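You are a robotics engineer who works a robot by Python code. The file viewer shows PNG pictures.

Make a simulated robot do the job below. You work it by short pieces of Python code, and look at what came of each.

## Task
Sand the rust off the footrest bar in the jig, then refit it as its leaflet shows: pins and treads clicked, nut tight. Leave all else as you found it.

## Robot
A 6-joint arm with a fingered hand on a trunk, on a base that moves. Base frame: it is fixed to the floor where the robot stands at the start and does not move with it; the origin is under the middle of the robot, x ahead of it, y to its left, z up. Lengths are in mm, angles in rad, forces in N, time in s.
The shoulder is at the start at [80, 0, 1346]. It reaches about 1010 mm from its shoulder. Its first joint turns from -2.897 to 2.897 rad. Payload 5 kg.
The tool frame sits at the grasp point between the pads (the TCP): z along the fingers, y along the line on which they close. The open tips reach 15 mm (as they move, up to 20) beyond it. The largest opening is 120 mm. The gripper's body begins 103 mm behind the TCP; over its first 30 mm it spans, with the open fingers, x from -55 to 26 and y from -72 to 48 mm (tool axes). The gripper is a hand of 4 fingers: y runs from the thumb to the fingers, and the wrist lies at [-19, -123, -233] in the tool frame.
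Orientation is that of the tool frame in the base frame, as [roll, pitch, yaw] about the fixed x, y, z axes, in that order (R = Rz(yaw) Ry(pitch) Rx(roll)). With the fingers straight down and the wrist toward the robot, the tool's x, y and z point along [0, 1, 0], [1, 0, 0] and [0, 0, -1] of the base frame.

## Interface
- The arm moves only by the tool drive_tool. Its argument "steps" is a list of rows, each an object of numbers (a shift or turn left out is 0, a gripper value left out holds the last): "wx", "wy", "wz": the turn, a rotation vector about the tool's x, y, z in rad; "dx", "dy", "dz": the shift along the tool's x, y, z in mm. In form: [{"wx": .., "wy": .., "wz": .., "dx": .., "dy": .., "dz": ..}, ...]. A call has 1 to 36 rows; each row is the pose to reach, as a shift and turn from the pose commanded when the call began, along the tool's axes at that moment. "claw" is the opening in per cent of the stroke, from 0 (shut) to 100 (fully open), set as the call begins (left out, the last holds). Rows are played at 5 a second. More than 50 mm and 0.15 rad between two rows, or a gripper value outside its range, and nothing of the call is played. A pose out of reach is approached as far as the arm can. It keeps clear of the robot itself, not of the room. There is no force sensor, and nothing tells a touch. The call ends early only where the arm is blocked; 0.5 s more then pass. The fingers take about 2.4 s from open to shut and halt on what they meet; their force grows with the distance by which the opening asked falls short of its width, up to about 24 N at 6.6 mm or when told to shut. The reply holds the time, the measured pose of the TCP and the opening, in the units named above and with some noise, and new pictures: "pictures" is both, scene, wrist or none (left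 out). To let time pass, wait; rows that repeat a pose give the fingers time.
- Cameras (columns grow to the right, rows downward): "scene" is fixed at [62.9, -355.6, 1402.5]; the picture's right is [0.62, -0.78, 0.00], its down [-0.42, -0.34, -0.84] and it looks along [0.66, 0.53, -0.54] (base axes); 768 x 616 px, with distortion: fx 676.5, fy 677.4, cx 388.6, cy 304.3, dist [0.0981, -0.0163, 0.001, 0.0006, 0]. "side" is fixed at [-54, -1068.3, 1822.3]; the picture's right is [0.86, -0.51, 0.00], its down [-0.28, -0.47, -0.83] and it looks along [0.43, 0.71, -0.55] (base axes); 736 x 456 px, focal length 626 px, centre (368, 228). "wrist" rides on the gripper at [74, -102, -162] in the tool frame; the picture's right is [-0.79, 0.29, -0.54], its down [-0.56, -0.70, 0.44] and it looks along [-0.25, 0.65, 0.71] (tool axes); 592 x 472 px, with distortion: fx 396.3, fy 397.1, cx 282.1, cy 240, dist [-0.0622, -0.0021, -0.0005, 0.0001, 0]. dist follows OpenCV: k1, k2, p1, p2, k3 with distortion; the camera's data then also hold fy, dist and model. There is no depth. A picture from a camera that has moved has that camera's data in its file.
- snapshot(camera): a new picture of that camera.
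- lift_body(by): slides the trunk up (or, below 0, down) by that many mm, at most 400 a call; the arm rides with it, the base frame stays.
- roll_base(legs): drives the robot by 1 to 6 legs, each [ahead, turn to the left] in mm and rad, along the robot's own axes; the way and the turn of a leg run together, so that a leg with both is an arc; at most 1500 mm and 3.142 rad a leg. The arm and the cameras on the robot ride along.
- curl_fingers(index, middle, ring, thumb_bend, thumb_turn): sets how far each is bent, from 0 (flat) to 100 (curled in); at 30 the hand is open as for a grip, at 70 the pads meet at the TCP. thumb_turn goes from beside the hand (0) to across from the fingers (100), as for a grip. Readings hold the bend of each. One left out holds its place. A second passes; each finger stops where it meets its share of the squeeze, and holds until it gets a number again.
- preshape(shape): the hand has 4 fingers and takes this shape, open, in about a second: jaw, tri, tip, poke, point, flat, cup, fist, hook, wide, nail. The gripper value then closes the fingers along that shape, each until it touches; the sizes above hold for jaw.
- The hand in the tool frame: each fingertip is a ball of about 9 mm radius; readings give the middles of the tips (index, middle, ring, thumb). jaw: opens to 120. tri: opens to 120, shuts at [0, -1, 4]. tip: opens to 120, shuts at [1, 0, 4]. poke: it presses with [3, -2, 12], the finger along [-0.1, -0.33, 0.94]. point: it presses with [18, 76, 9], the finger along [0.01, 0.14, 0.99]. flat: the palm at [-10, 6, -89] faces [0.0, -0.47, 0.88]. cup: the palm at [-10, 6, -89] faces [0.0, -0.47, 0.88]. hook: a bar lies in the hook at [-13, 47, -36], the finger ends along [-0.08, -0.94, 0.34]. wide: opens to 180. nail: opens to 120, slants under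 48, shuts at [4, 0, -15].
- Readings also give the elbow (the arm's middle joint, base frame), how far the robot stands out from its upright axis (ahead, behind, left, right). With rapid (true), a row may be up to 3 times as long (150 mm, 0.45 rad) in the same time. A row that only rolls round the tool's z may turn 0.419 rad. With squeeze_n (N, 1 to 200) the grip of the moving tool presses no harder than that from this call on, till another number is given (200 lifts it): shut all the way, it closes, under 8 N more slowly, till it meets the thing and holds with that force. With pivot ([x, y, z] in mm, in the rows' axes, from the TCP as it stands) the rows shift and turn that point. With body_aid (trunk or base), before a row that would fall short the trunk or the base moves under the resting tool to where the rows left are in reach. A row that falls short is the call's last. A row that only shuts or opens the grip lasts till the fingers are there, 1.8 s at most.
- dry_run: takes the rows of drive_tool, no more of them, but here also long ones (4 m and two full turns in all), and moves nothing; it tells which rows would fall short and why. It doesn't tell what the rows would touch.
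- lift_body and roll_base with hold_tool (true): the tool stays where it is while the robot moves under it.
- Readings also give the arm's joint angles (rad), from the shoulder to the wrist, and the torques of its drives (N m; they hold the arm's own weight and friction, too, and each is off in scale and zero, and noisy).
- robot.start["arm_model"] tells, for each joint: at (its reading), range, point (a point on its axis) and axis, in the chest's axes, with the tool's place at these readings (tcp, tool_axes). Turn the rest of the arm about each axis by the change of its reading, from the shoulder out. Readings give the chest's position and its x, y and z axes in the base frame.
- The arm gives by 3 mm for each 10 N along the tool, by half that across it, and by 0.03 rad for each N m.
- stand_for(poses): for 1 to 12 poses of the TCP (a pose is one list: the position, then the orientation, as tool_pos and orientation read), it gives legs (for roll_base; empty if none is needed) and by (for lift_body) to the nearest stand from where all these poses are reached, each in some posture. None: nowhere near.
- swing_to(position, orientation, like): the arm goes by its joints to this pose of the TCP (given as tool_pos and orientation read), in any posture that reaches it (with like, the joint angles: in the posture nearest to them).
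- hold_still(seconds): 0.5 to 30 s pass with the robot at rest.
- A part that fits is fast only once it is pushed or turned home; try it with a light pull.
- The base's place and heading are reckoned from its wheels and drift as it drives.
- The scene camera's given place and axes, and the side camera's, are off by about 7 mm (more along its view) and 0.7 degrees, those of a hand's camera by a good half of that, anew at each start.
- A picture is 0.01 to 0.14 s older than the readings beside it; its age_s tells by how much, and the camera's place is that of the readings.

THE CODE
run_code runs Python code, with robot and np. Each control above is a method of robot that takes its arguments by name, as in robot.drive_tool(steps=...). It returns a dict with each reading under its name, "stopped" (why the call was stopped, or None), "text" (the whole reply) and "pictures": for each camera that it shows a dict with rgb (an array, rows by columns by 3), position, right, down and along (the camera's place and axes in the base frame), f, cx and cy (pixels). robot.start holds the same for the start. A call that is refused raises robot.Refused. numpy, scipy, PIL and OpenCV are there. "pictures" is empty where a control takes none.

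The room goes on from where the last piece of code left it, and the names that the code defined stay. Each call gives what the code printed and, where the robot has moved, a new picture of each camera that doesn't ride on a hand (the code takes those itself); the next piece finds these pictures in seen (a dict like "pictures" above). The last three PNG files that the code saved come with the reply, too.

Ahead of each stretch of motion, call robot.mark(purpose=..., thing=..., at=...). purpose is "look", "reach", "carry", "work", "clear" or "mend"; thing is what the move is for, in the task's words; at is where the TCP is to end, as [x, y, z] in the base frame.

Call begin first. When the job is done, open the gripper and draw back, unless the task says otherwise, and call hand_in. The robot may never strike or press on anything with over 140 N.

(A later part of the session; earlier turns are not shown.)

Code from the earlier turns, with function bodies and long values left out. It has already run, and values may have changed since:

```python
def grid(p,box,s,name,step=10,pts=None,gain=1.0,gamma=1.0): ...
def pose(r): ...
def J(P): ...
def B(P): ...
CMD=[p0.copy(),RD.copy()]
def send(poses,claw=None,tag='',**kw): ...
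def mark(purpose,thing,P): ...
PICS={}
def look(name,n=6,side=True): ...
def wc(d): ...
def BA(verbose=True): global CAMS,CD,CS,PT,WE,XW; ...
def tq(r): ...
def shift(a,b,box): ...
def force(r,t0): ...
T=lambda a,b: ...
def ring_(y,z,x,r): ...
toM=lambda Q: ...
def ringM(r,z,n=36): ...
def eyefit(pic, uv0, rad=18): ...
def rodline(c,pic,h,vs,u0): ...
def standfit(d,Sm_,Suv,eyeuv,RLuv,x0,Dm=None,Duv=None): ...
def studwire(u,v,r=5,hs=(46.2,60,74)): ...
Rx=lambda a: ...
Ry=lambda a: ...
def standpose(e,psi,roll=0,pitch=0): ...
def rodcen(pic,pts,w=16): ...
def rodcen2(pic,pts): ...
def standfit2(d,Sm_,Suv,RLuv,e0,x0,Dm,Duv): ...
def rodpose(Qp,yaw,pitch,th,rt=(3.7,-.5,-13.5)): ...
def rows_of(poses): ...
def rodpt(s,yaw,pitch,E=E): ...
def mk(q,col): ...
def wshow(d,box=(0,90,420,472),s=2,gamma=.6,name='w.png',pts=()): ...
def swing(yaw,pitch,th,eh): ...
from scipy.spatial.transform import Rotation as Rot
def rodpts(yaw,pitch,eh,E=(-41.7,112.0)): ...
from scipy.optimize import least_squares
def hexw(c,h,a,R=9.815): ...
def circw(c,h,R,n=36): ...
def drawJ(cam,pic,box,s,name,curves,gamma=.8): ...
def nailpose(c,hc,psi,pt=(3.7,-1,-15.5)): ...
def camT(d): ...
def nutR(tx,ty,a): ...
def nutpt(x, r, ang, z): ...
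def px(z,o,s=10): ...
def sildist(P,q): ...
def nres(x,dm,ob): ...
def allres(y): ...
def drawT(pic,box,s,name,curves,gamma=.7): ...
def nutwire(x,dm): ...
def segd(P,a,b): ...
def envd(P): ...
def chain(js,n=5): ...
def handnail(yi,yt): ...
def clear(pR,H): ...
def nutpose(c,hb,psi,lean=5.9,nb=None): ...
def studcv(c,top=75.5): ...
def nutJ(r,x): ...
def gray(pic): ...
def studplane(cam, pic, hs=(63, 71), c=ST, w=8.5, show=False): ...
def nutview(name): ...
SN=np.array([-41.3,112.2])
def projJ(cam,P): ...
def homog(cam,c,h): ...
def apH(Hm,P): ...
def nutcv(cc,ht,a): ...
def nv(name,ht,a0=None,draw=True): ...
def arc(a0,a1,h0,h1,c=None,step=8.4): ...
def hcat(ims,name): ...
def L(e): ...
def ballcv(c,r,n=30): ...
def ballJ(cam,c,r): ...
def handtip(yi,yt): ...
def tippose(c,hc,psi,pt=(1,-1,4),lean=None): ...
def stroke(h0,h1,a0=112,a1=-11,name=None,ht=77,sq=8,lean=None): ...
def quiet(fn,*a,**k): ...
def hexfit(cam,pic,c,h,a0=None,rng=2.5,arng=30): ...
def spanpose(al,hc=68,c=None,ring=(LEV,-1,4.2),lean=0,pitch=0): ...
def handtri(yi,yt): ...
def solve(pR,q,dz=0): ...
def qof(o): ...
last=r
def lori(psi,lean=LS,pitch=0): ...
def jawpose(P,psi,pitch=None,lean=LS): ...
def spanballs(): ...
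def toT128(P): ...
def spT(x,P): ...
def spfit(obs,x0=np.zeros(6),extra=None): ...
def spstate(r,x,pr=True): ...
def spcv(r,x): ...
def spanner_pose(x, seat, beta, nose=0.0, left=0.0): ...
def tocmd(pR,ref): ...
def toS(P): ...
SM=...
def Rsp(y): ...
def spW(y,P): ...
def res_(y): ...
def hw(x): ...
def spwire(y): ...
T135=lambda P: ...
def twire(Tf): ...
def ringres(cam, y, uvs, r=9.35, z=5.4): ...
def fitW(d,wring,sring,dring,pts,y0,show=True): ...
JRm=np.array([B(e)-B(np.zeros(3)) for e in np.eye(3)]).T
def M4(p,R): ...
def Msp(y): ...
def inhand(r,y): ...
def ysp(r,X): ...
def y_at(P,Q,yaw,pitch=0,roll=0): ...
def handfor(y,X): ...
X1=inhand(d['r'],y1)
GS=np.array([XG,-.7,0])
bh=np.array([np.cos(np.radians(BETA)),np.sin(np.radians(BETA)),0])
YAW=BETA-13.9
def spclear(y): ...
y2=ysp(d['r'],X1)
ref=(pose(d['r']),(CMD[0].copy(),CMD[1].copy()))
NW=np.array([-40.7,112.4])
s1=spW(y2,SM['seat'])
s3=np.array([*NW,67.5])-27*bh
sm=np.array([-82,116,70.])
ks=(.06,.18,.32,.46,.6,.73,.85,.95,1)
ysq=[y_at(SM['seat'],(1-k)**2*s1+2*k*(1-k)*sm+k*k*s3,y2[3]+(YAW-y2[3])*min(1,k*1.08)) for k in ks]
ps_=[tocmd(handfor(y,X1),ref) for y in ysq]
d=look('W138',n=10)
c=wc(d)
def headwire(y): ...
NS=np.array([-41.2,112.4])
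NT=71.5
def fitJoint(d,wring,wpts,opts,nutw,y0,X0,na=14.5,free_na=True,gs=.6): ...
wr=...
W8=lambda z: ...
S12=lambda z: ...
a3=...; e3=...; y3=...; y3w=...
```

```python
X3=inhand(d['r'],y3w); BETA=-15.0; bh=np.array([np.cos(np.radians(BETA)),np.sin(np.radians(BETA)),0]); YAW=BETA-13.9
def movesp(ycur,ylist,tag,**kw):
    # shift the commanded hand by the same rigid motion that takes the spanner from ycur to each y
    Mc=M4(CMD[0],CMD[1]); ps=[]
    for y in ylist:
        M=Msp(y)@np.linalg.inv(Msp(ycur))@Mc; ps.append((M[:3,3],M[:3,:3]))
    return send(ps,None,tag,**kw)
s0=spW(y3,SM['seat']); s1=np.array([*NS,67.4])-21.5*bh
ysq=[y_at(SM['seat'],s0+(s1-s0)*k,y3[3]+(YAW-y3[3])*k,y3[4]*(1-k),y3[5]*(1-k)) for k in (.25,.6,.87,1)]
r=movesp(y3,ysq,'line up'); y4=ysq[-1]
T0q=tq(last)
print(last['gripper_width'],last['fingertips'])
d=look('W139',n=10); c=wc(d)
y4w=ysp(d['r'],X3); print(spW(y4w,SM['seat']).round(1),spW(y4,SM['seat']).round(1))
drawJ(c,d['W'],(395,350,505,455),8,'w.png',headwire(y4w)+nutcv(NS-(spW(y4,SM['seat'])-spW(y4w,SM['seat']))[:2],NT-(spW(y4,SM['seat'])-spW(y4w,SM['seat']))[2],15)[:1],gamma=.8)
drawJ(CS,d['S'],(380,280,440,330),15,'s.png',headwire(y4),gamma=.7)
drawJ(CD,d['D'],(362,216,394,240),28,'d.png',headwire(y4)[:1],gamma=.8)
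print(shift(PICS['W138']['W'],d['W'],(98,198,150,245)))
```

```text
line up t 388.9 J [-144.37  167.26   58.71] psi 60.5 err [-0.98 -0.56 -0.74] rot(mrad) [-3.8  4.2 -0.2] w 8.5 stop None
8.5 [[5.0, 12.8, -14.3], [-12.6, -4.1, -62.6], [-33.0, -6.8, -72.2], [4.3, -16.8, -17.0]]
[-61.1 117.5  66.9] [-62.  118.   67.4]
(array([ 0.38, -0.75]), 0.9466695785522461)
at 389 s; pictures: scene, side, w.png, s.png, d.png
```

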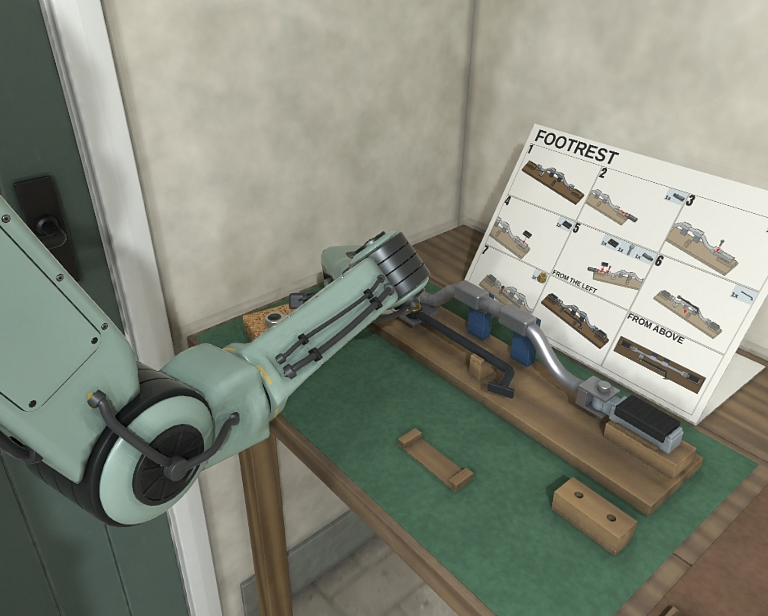

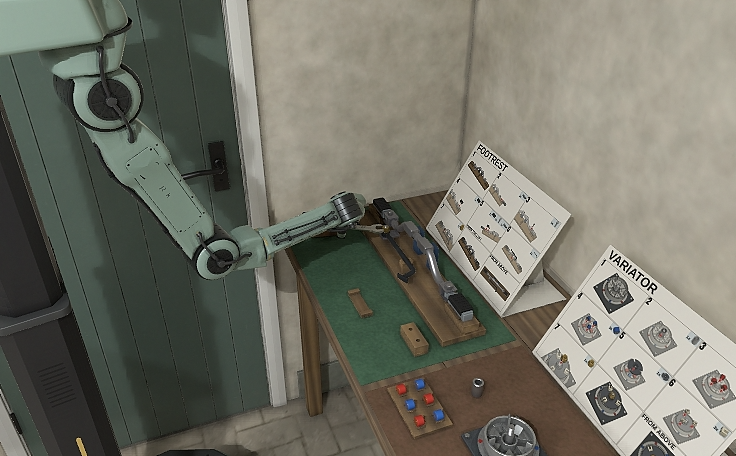

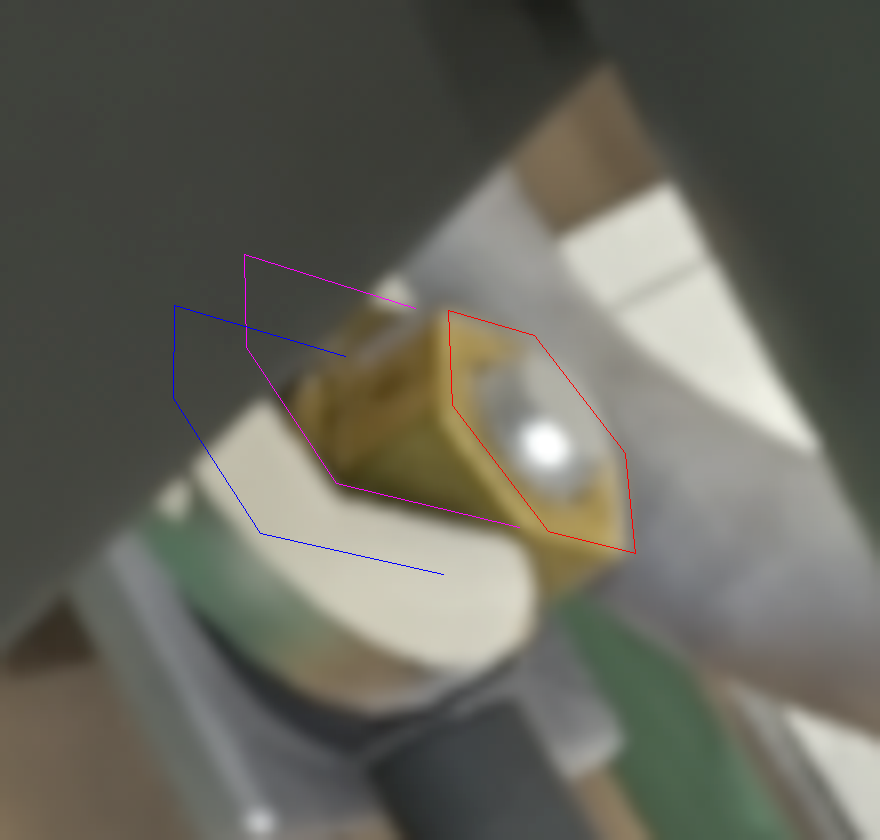

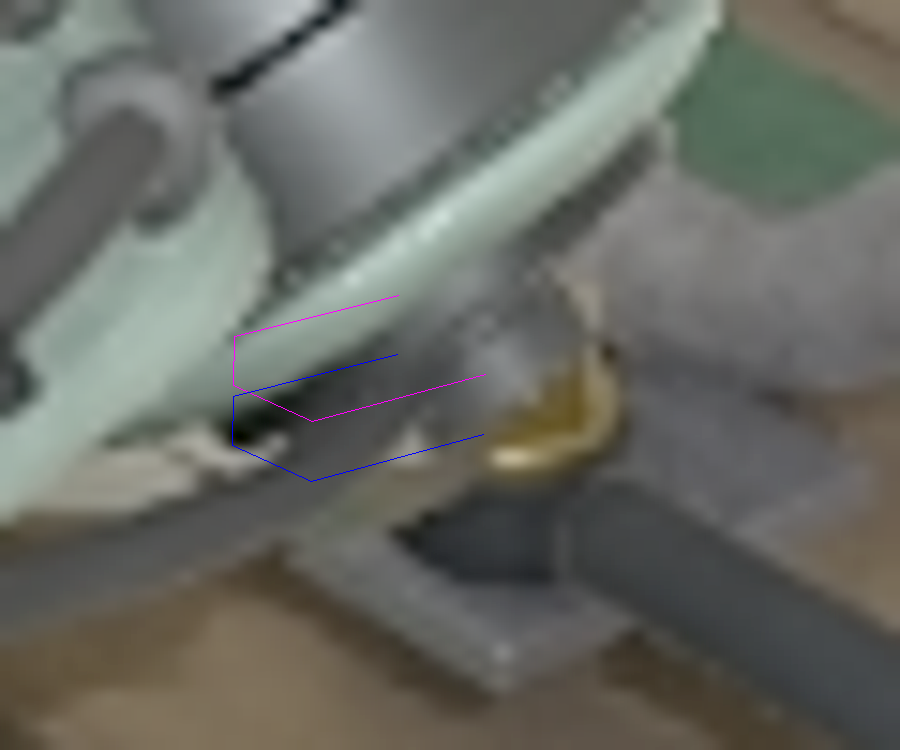

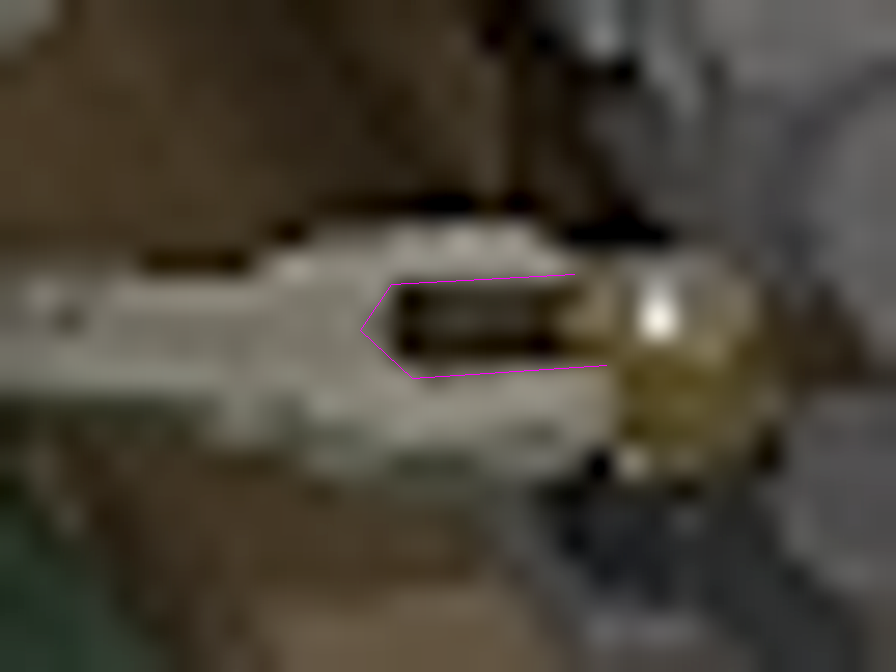

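```python
mark('work','nut',J(CMD[0])+22*bh)
lf=np.array([-bh[1],bh[0],0])
def ylin(s,lat=0.3,h=67.2): return y_at(SM['seat'],np.array([*NS,h])-s*bh+lat*lf,YAW)
ysq=[ylin(s) for s in (20,18,16,14.5)]
r=movesp(y4,ysq,'slide on'); y5=ysq[-1]
print(last['gripper_width'],last['fingertips'],force(last,T0q))
d=look('W140',n=8); c=wc(d)
y5w=ysp(d['r'],X3); off=spW(y5,SM['seat'])-spW(y5w,SM['seat']); print('lag',off.round(1))
print('ring shift',shift(PICS['W139']['W'],d['W'],(98,198,150,245)))
drawJ(c,d['W'],(395,350,505,455),8,'w.png',headwire(y5w)+nutcv(NS-off[:2],NT-off[2],15)[:1],gamma=.8)
drawJ(CD,d['D'],(362,216,394,240),28,'d.png',headwire(y5)[:1],gamma=.8)
```

```text
slide on t 389.9 J [-139.01  167.36   58.41] psi 60.6 err [-2.46  1.06 -0.84] rot(mrad) [-3.8  2.3 -0.8] w 8.5 stop None
8.5 [[5.0, 12.8, -14.3], [-12.6, -4.1, -62.6], [-33.0, -6.8, -72.2], [4.3, -16.8, -17.0]] [-0.4 -0.7  0.7]
lag [ 0.7 -1.2  0.4]
ring shift (array([0.  , 0.12]), 0.962672770023346)
at 390 s; pictures: scene, side, w.png, d.png
```

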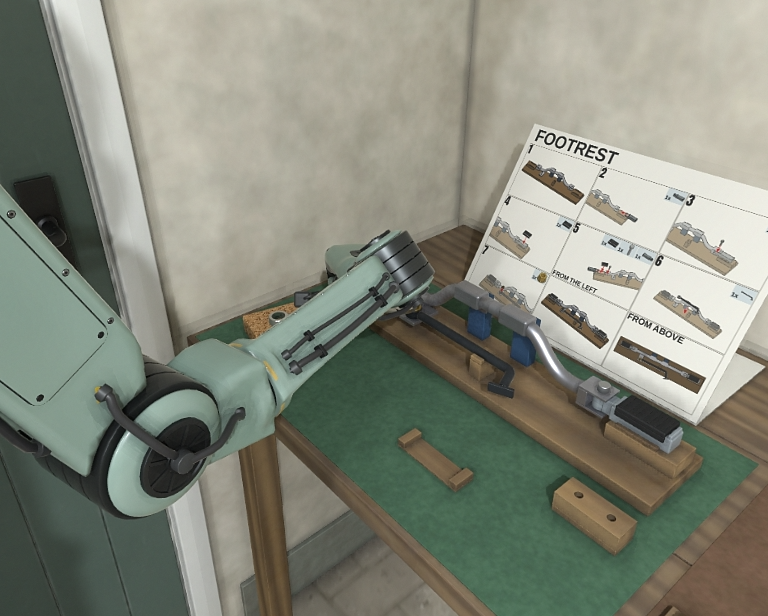

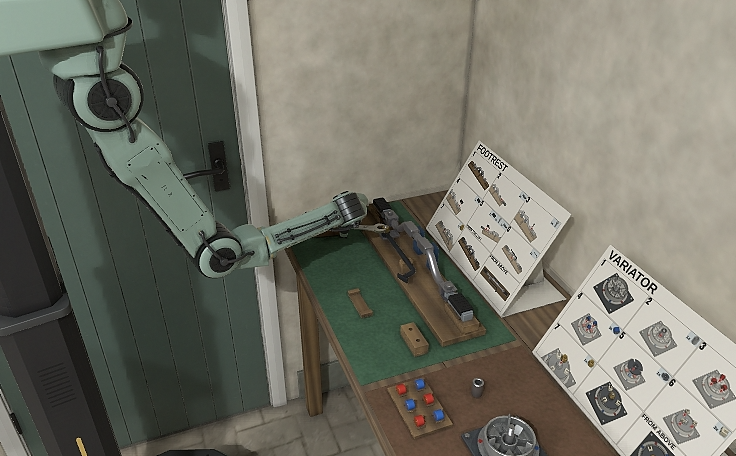

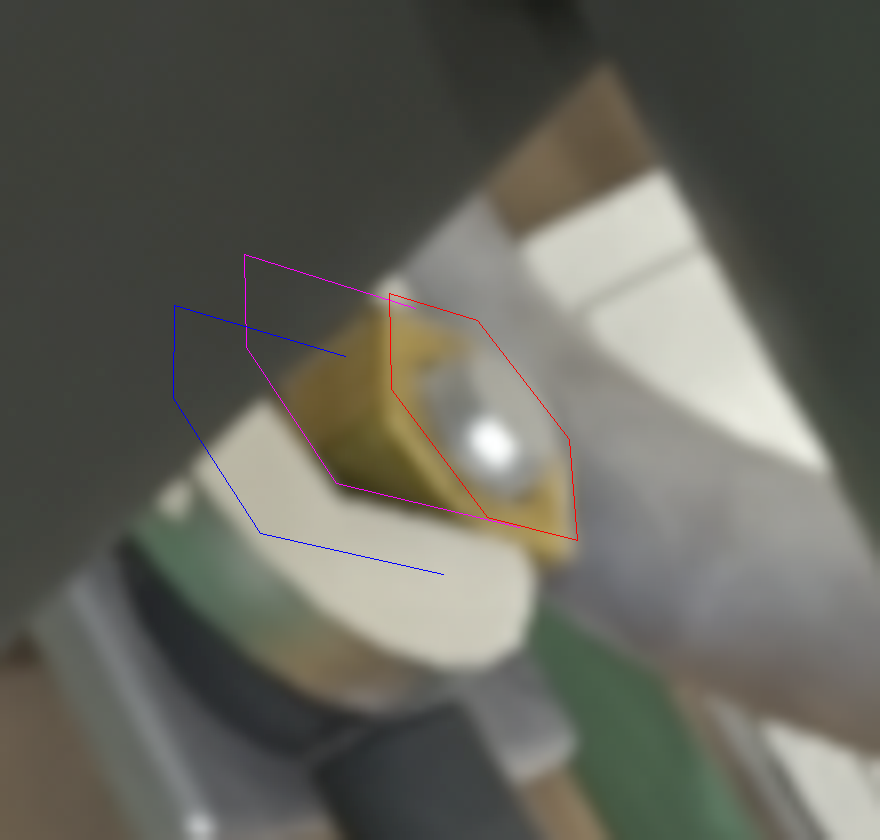

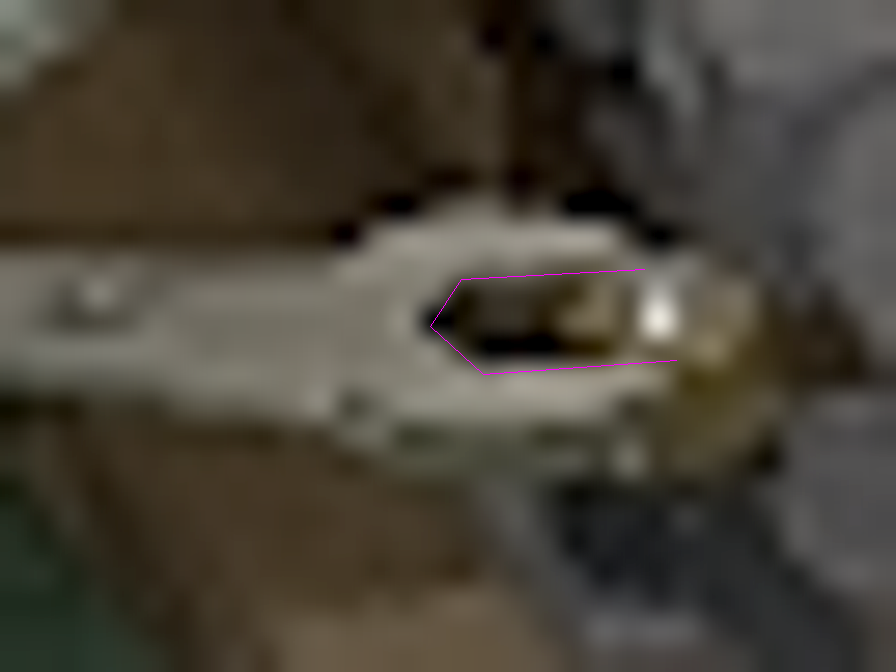

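```python
ysq=[ylin(s,0.2,h) for s,h in ((12,67.0),(8.5,66.7),(5,66.5),(2,66.4),(0,66.4),(-1,66.4))]
r=movesp(y5,ysq,'slide on'); y6=ysq[-1]
print(last['gripper_width'],last['fingertips'],force(last,T0q))
d=look('W141',n=8); c=wc(d)
y6w=ysp(d['r'],X3); off=spW(y6,SM['seat'])-spW(y6w,SM['seat']); print('lag',off.round(1))
print('ring shift',shift(PICS['W139']['W'],d['W'],(98,198,150,245)))
drawJ(c,d['W'],(395,350,505,455),8,'w.png',headwire(y6w),gamma=.8)
drawJ(CD,d['D'],(362,216,398,240),24,'d.png',headwire(y6)[:1],gamma=.8)
drawJ(CS,d['S'],(380,280,440,330),15,'s.png',headwire(y6)[:1],gamma=.7)
```

```text
slide on t 391.5 J [-124.38  163.04   59.31] psi 60.5 err [-2.78  0.85  0.86] rot(mrad) [-2.9  2.9  0.4] w 8.5 stop None
8.5 [[5.0, 12.8, -14.3], [-12.6, -4.1, -62.6], [-33.0, -6.8, -72.2], [4.2, -18.0, -16.6]] [ 4.6 -1.4  0.5]
lag [ 1.  -0.9 -1.2]
ring shift (array([-0.75, -1.  ]), 0.9587686061859131)
at 392 s; pictures: scene, side, w.png, d.png, s.png
```

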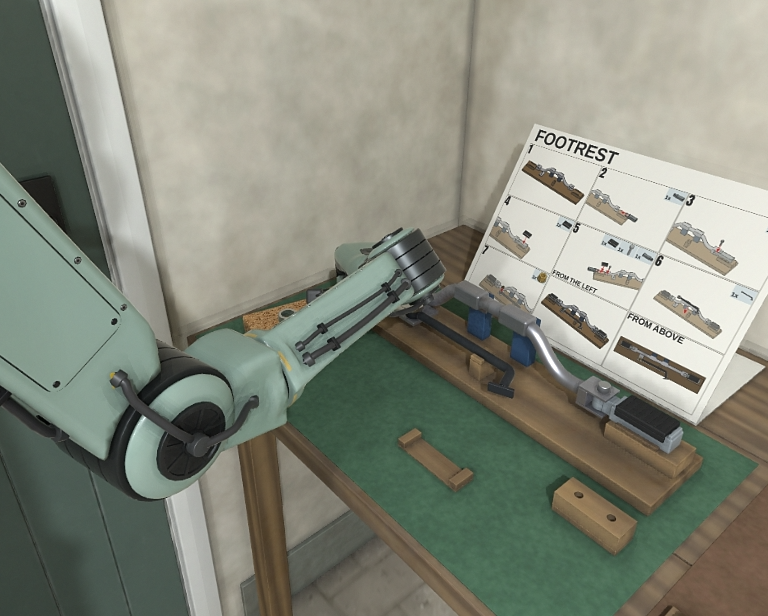

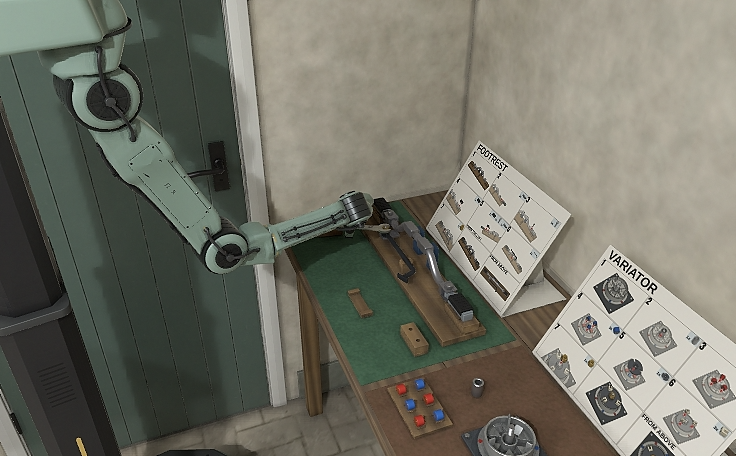

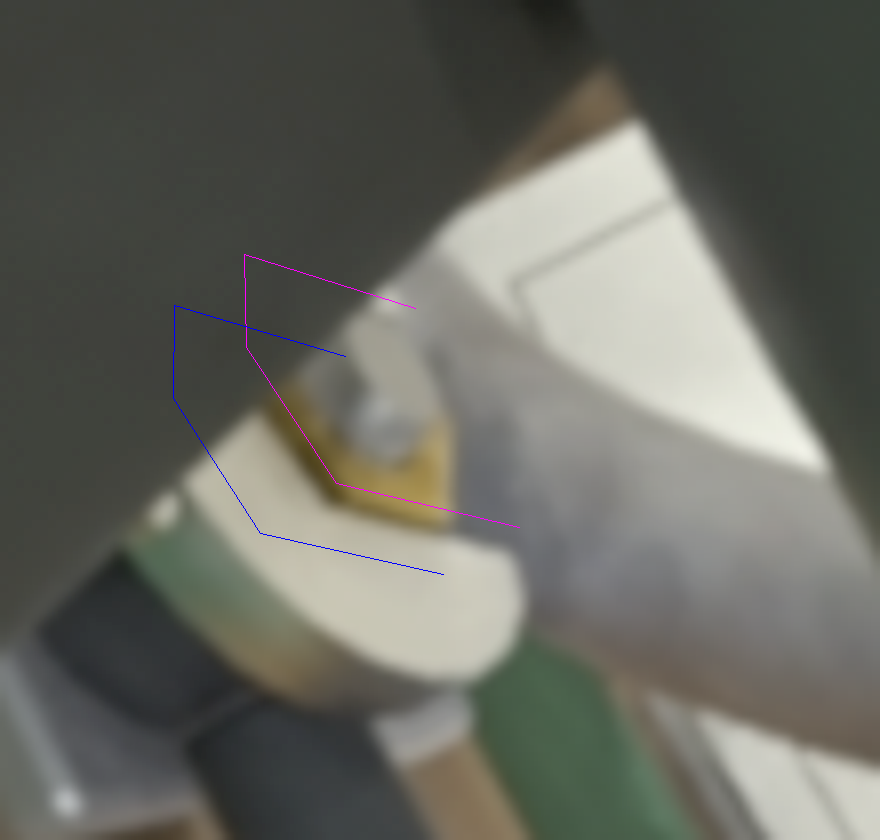

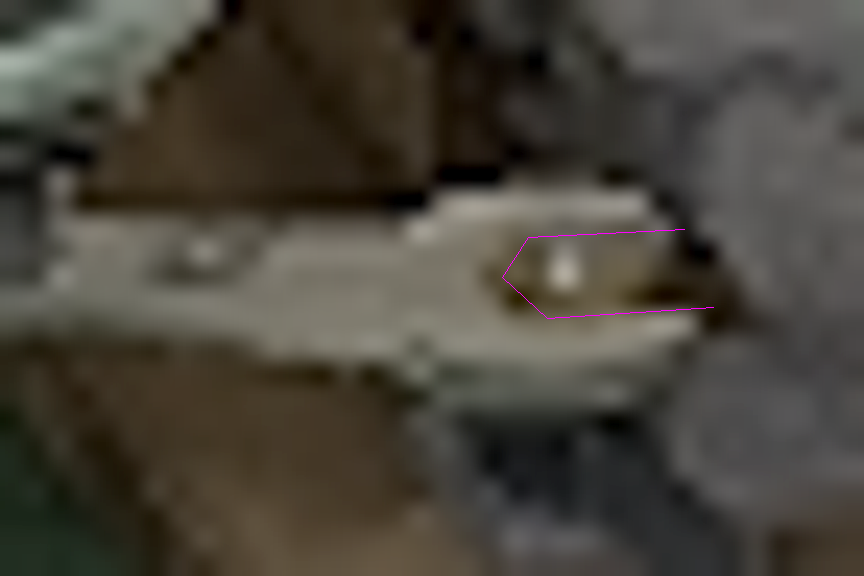

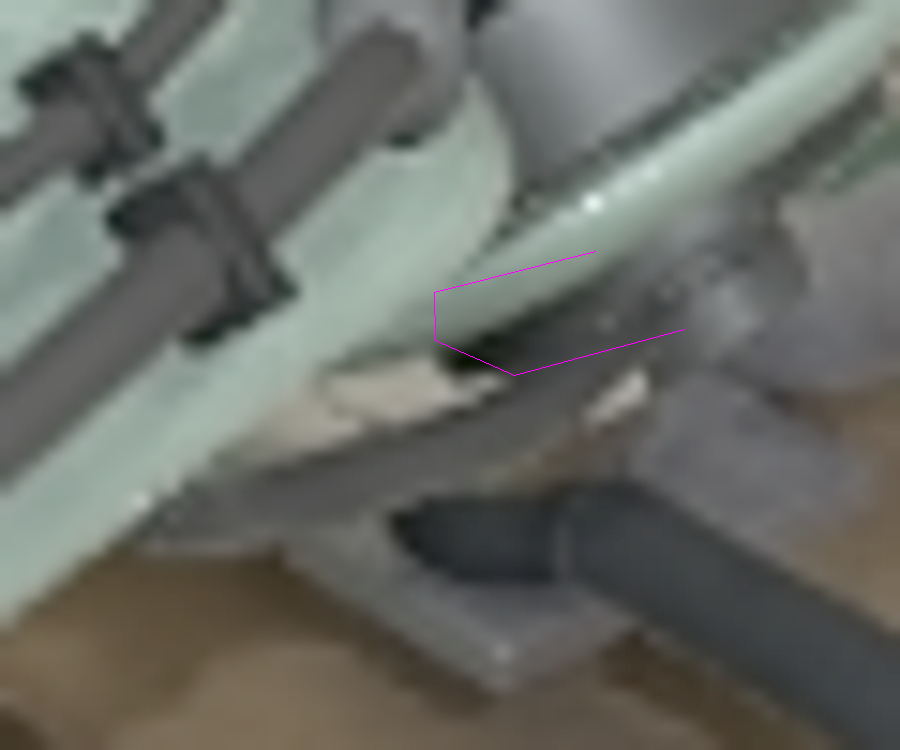

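```python
CC=np.array([-15.,-90,-180]); GT=X3[:3,:3]@GS+X3[:3,3]; print('grip in tool',GT.round(1))
M0=M4(CMD[0].copy(),CMD[1].copy()); PM0=pose(last); TQ0=tq(last).copy()
AXB=B(np.array([*NS,66.])); EZ=JRm[:,2]
def rotN(th):
    Rr=Rot.from_rotvec(-np.radians(th)*EZ).as_matrix(); M=np.eye(4); M[:3,:3]=Rr; M[:3,3]=AXB-Rr@AXB; return M
def loaded(th,F,Fin=0.,dh=0.,Fz=0.):
    M=rotN(th)@M0; p,R=M[:3,3]+dh*EZ,M[:3,:3]
    g=p+R@GT; rad=g-AXB; rad-=EZ*(rad@EZ); rad/=np.linalg.norm(rad); tan=np.cross(rad,EZ)
    Fw=F*tan-Fin*rad+Fz*EZ; Ft=R.T@Fw
    w=0.03e-3*np.cross(GT-CC,Ft); t=Ft*np.array([.15,.15,.3])
    Rd=Rot.from_rotvec(w).as_matrix()
    return p+R@(CC+t-Rd@CC),R@Rd
E0=(np.array([-1.3,0.3,-0.2]),np.array([-3.,3,0.5])*1e-3)   # usual measured minus commanded
def state(r,pr=True):
    p,R=pose(r); p=p-JRm@E0[0]; R=R@Rot.from_rotvec(-E0[1]).as_matrix()
    g=p+R@GT; g0=M0[:3,3]+M0[:3,:3]@GT
    a=J(g)[:2]-NS; a0=J(g0)[:2]-NS; th=np.degrees(np.arctan2(a0[1],a0[0])-np.arctan2(a[1],a[0])); th=(th+180)%360-180
    D=rotN(th)@M0; rot=np.degrees(JRm.T@Rot.from_matrix(R@D[:3,:3].T).as_rotvec())
    rad=np.r_[a/np.linalg.norm(a),0]; tan=np.cross(rad,[0,0,1.])
    w=Rot.from_matrix(R.T@CMD[1]).as_rotvec(); dg=R.T@((CMD[0]+CMD[1]@GT)-g)
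    rr=GT-CC; S=np.array([[0,-rr[2],rr[1]],[rr[2],0,-rr[0]],[-rr[1],rr[0],0]])
    C=np.diag([.15,.15,.3])-0.03e-3*S@S; Fj=JRm.T@R@np.linalg.solve(C,dg)
    Fq=np.array(force(r,TQ0))
    out=dict(th=th,dr=np.linalg.norm(a)-np.linalg.norm(a0),dh=J(g)[2]-J(g0)[2],F=Fj@tan,Fr=Fj@rad,Fz=Fj[2],Fq=Fq@tan)
    if pr: print('th %.1f dr %.1f dh %.1f | rot about rad %.1f tan %.1f z %.1f | F by give: tan %.1f rad %.1f z %.1f | by torques: tan %.1f rad %.1f z %.1f | w(mrad)'%(th,out['dr'],out['dh'],rot@rad,rot@tan,rot[2],out['F'],out['Fr'],out['Fz'],Fq@tan,Fq@rad,Fq[2]),(w*1e3).round(0),'tips',r['fingertips'][0],r['fingertips'][3])
    return out
CUR=dict(th=0.,F=0.,Fin=0.,dh=0.,Fz=0.)
def push(n=4,tag='tighten',**k):
    a=dict(CUR); b=dict(CUR); b.update(k)
    ps=[loaded(*[a[x]+(b[x]-a[x])*t for x in ('th','F','Fin','dh','Fz')]) for t in np.arange(1,n+1)/n]
    t_=robot.dry_run(steps=rows_of(ps))['text'].split('\n')[0]; assert t_.startswith('every'),t_
    r=send(ps,None,tag); CUR.update(b); return state(r)
state(last)
mark('work','nut',J(loaded(40,0)[0]))
s=push(5,th=4,F=6,Fin=1.5)
def tview(name):
    d=look(name,n=6); c=wc(d)
    drawJ(c,d['W'],(60,150,505,472),2.1,'w.png',[],gamma=.8)
    drawJ(CS,d['S'],(365,270,440,335),12,'s.png',[],gamma=.7)
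    drawJ(CD,d['D'],(345,205,405,245),15,'d.png',[],gamma=.8)
    print('ring shift',shift(PICS['W141']['W'],d['W'],(98,198,150,245)))
    return d
d=tview('W142')
```

```text
grip in tool [ 3.8 -1.8 -9.2]
th -0.1 dr 1.6 dh 1.1 | rot about rad 0.0 tan -0.0 z -0.1 | F by give: tan 1.5 rad -0.9 z -2.0 | by torques: tan 0.0 rad 0.0 z 0.0 | w(mrad) [-0.  0.  0.] tips [5.0, 12.8, -14.3] [4.2, -18.0, -16.6]
tighten t 393.0 J [-115.88  168.54   62.11] psi 55.9 err [-2.75 -1.55  0.65] rot(mrad) [2.9 3.6 2. ] w 9.2 stop None
th 5.3 dr -2.4 dh 3.8 | rot about rad -1.0 tan -0.3 z 0.6 | F by give: tan 6.9 rad 1.0 z -5.0 | by torques: tan 1.0 rad 1.7 z -0.1 | w(mrad) [-6. -1. -2.] tips [5.8, 11.2, -14.9] [3.5, -18.5, -16.0]
ring shift (array([-9.62, -1.38]), 0.8838831782341003)
at 393 s; pictures: scene, side, w.png, s.png, d.png
```

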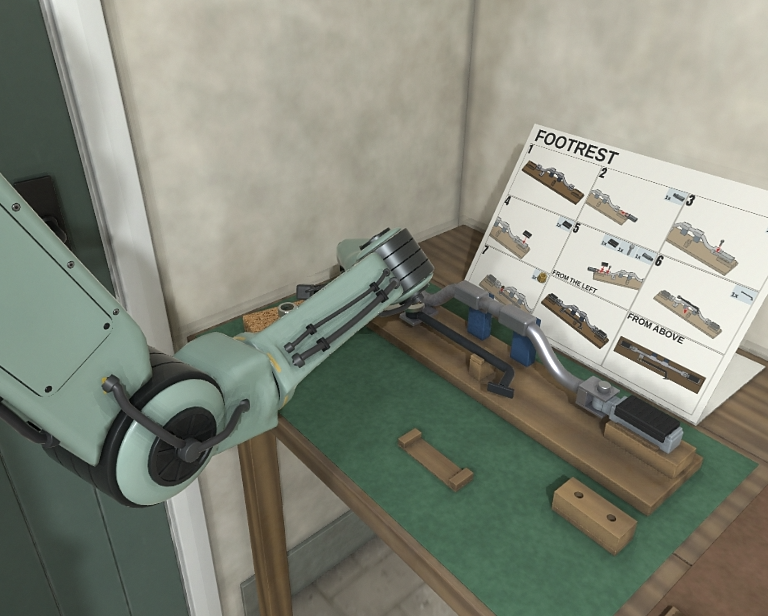

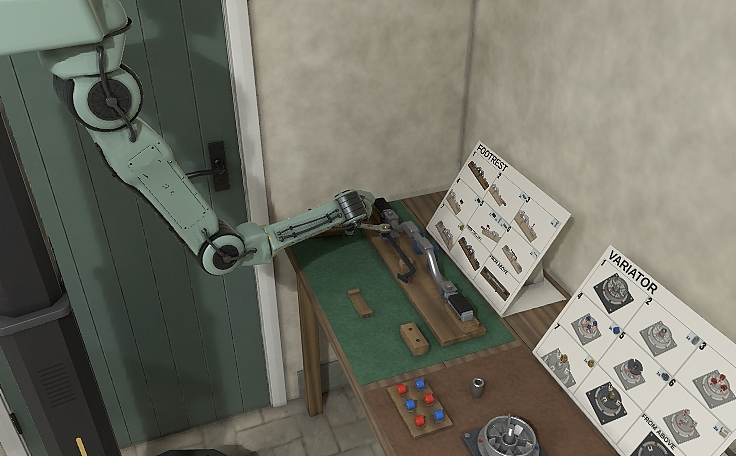

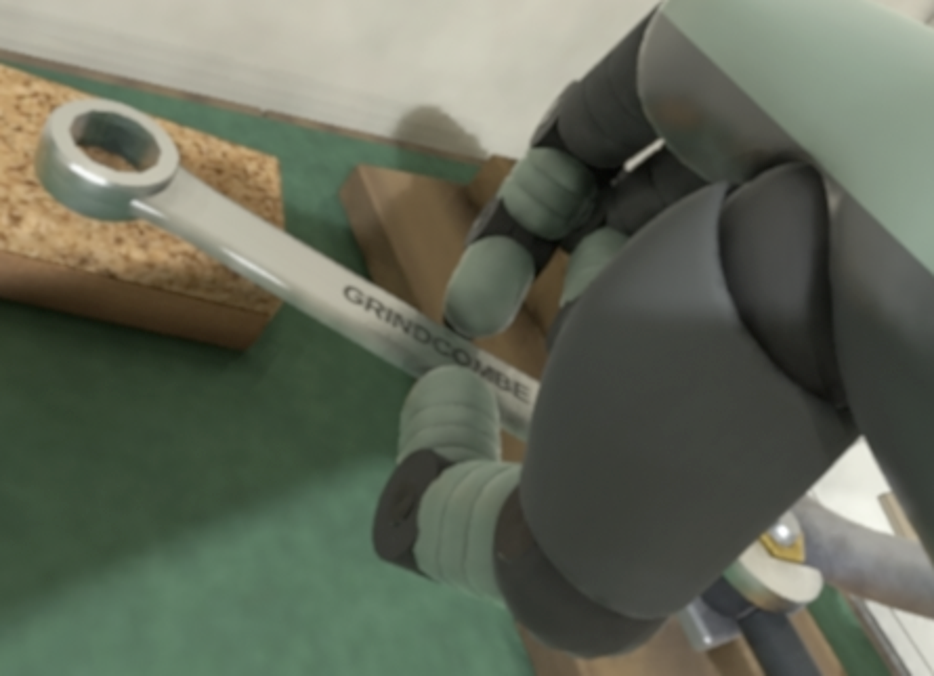

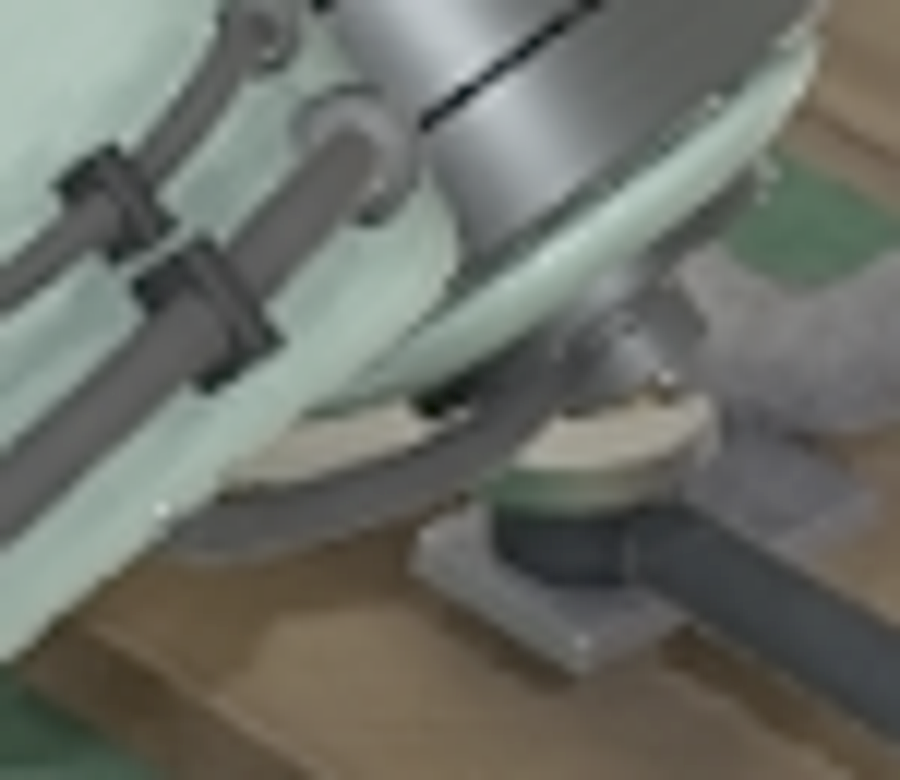

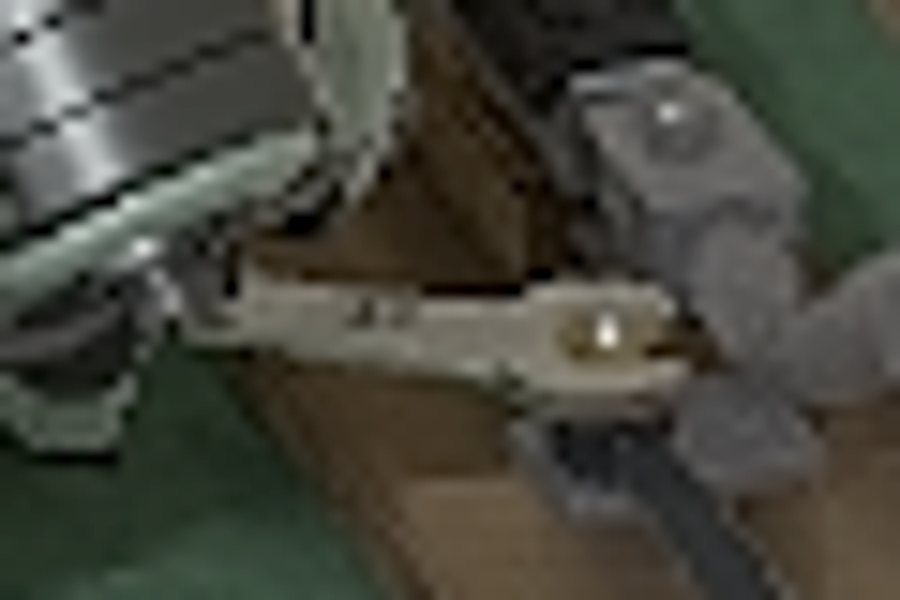

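```python
def Fw(r):
    p,R=pose(r); R=R@Rot.from_rotvec(-E0[1]).as_matrix(); w=Rot.from_matrix(R.T@CMD[1]).as_rotvec()
    M=rotN(CUR['th'])@M0; g=M[:3,3]+M[:3,:3]@GT; rad=g-AXB; rad-=EZ*(rad@EZ); rad/=np.linalg.norm(rad); t_=M[:3,:3].T@np.cross(rad,EZ)
    k=0.03e-3*np.cross(GT-CC,t_); return (w@k)/(k@k)
print('F',Fw(last).round(1))
s=push(4,th=8.3,F=4.5,Fin=0.3); print('F',Fw(last).round(1))
d=tview('W143')
```

```text
F 1.4
tighten t 394.3 J [-111.65  173.51   61.31] psi 51.6 err [-0.91 -1.88  0.53] rot(mrad) [ 0.6 -1.5  5.4] w 8.0 stop None
th 9.4 dr -2.5 dh 3.0 | rot about rad -0.8 tan -0.2 z 0.5 | F by give: tan 5.2 rad 2.2 z -4.0 | by torques: tan -0.3 rad 5.0 z -0.4 | w(mrad) [-4.  5. -5.] tips [5.9, 12.5, -14.4] [3.2, -18.2, -16.1]
F 0.6
ring shift (array([-10.88,   0.62]), 0.8647372126579285)
at 394 s; pictures: scene, side, w.png, s.png, d.png
```

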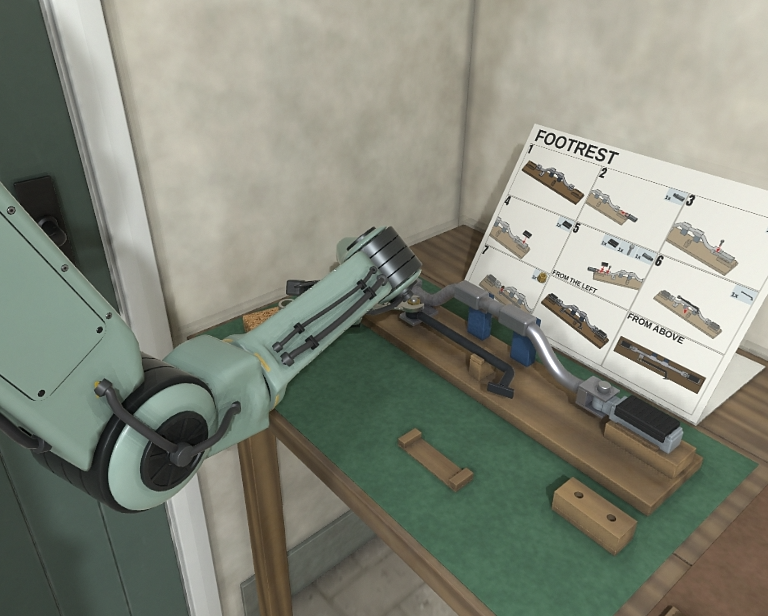

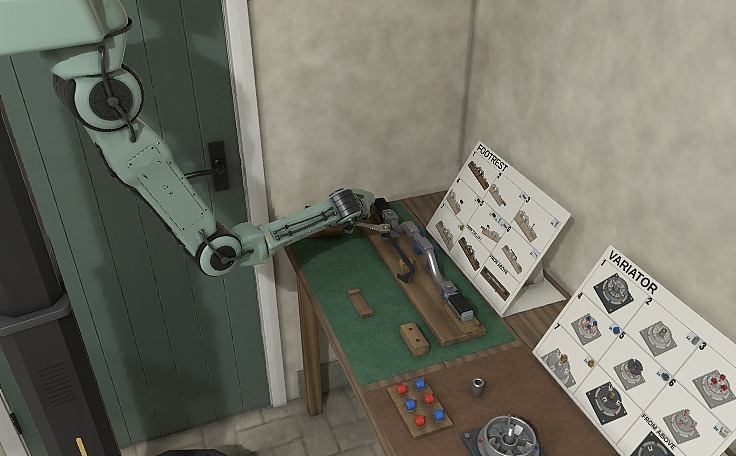

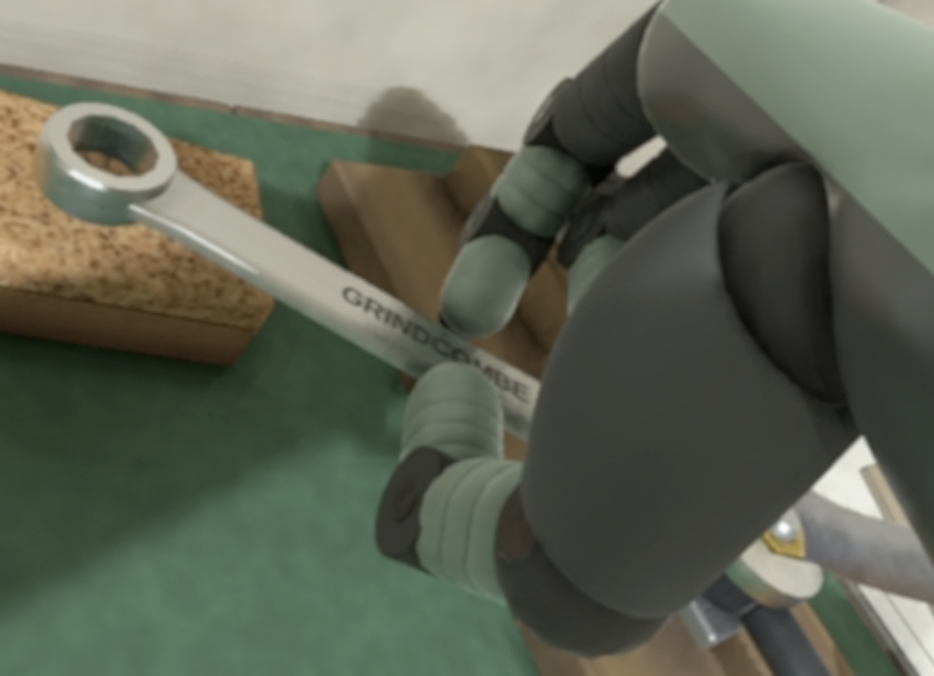

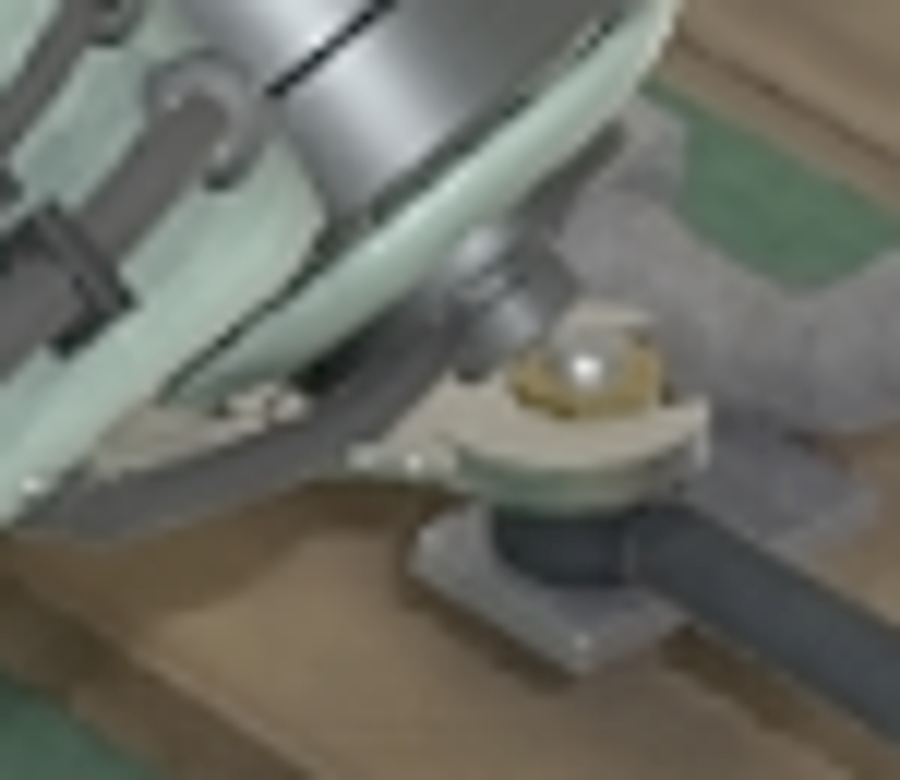

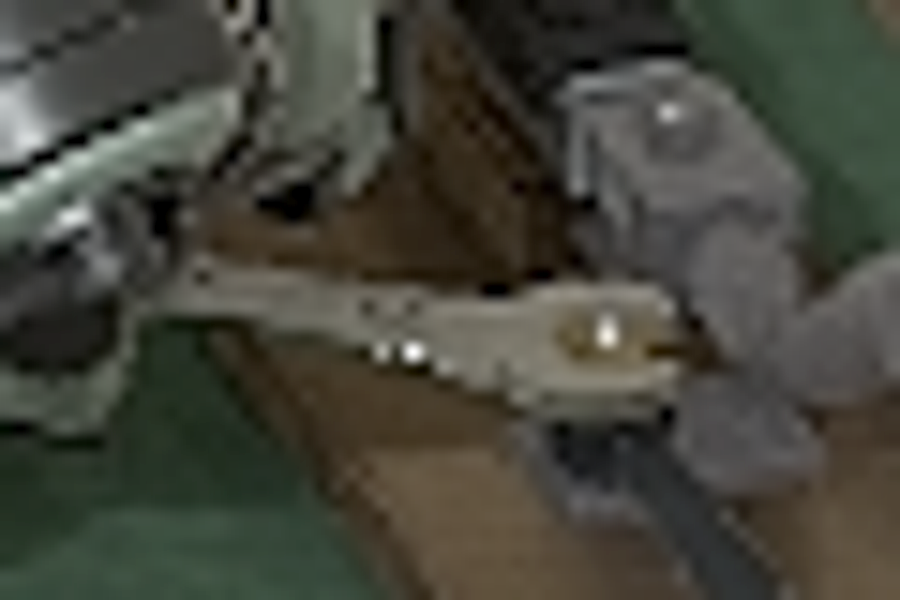

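```python
hcat([drawJ(wc(PICS[n_]),PICS[n_]['W'],(235,265,325,360),5,'t.png',[],gamma=.7) for n_ in ('W141','W143')],'w.png')
hcat([drawJ(wc(PICS[n_]),PICS[n_]['W'],(395,370,470,455),6,'t.png',[],gamma=.8) for n_ in ('W141','W143')],'s.png')
grid(PICS['W143']['W'],(70,185,170,275),9,'d.png',step=10,gamma=.8)
```

```text
at 394 s; pictures: t.png, s.png, d.png
```

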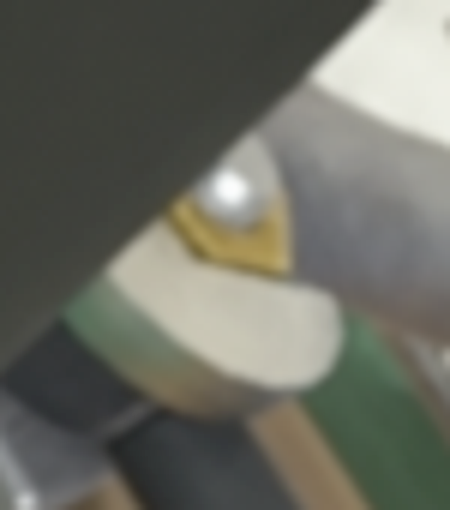

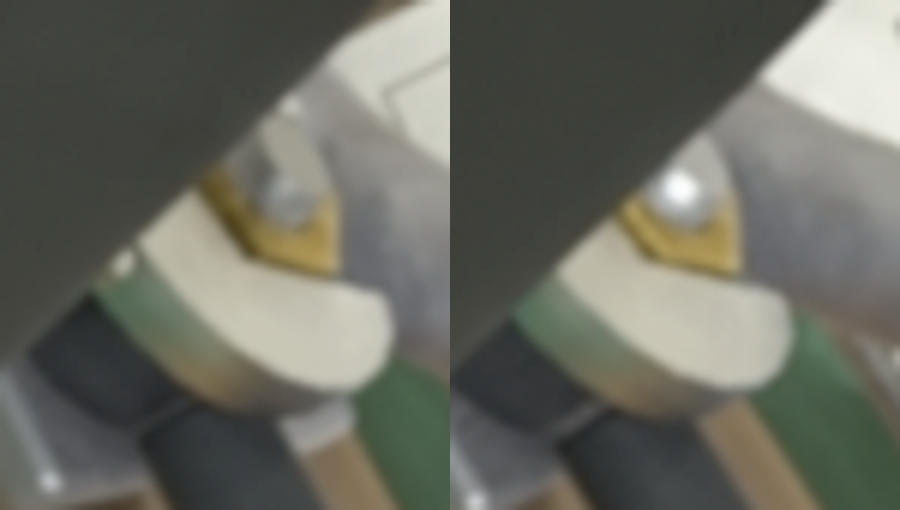

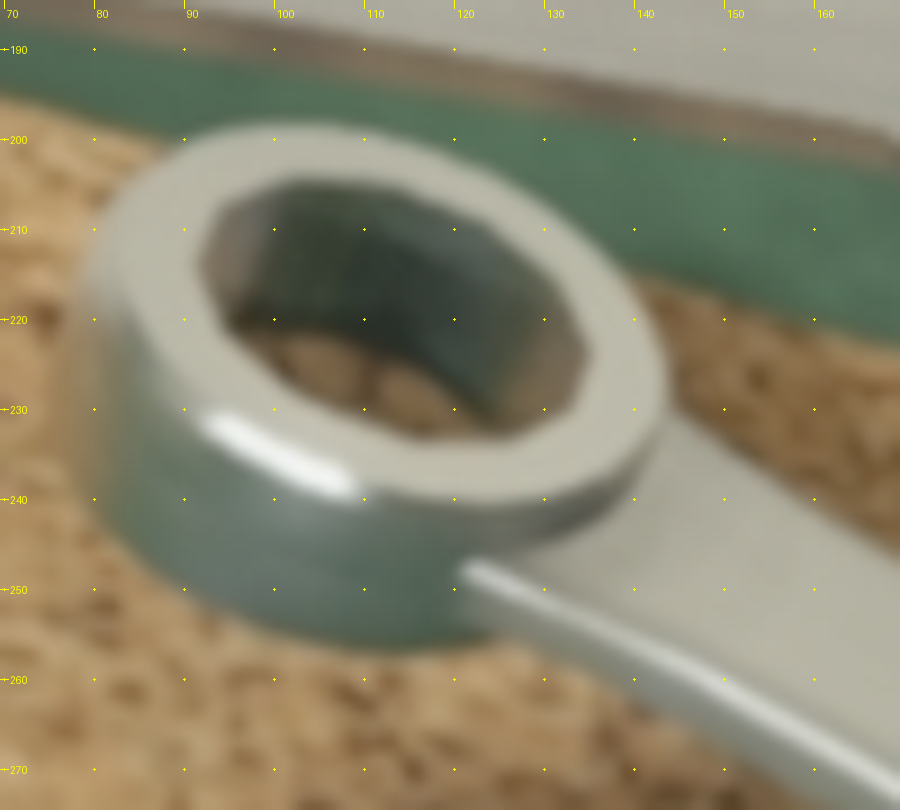

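```python
d=PICS['W143']
wr=[px(z,(70,185),9) for z in [(295,177),(220,208),(197,262),(228,330),(305,402),(410,440),(510,440),(575,408),(590,352),(555,288),(480,222),(390,183)]]
def fitT(d,wring,wpts,X0,extra=None):
    c=wc(d); y0=ysp(d['r'],X0)
    def res_(y):
        o=list(ringres(c,y,wring)/.2)
        for k,uv,s in wpts: o+=list((np.ravel(c.proj(B(spW(y,SM[k]))))-np.array(uv))/s)
        o+=list((y[:3]-y0[:3])/5)
        if extra: o+=extra(y)
        return o
    s_=least_squares(res_,y0); y=s_.x; X=inhand(d['r'],y)
    print('y',y.round(1),'sd',np.sqrt(np.diag(np.linalg.inv(s_.jac.T@s_.jac))).round(2),'seat',spW(y,SM['seat']).round(1))
    xg=(np.linalg.inv(X)@[4,-2,-9,1])[0]
    print('grip at x',xg.round(1),'centre in tool',(X@[xg,-.7,0,1])[:3].round(1),'angles in tool',Rot.from_matrix(X[:3,:3]@X1[:3,:3].T).as_rotvec(degrees=True).round(1))
    return y,X
W6=lambda z:px(z,(395,370),6)
y7,X7=fitT(d,wr,[('Bq',W6((655-450,262)),.7),('Bt',W6((785-450,290)),1.0)],X3,lambda y:[(spW(y,SM['seat'])[2]-66.5)/1.0])
hcat([drawJ(wc(PICS[n_]),PICS[n_]['W'],(235,265,325,360),5,'t.png',cv_,gamma=.7) for n_,cv_ in (('W141',[]),('W143',[]))],'w.png')
drawJ(wc(d),d['W'],(60,150,505,472),2.1,'s.png',spwire(y7),gamma=.8)
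```

```text
y [-189.2  223.8   69.5  -37.2    0.8   -1. ] sd [0.54 1.02 0.88 0.41 0.34 0.65] seat [-41.6 112.1  66.8]
grip at x 88.7 centre in tool [ 3.9 -4.9 -8.7] angles in tool [2.1 0.2 2.3]
at 394 s; pictures: t.png, w.png, s.png
```

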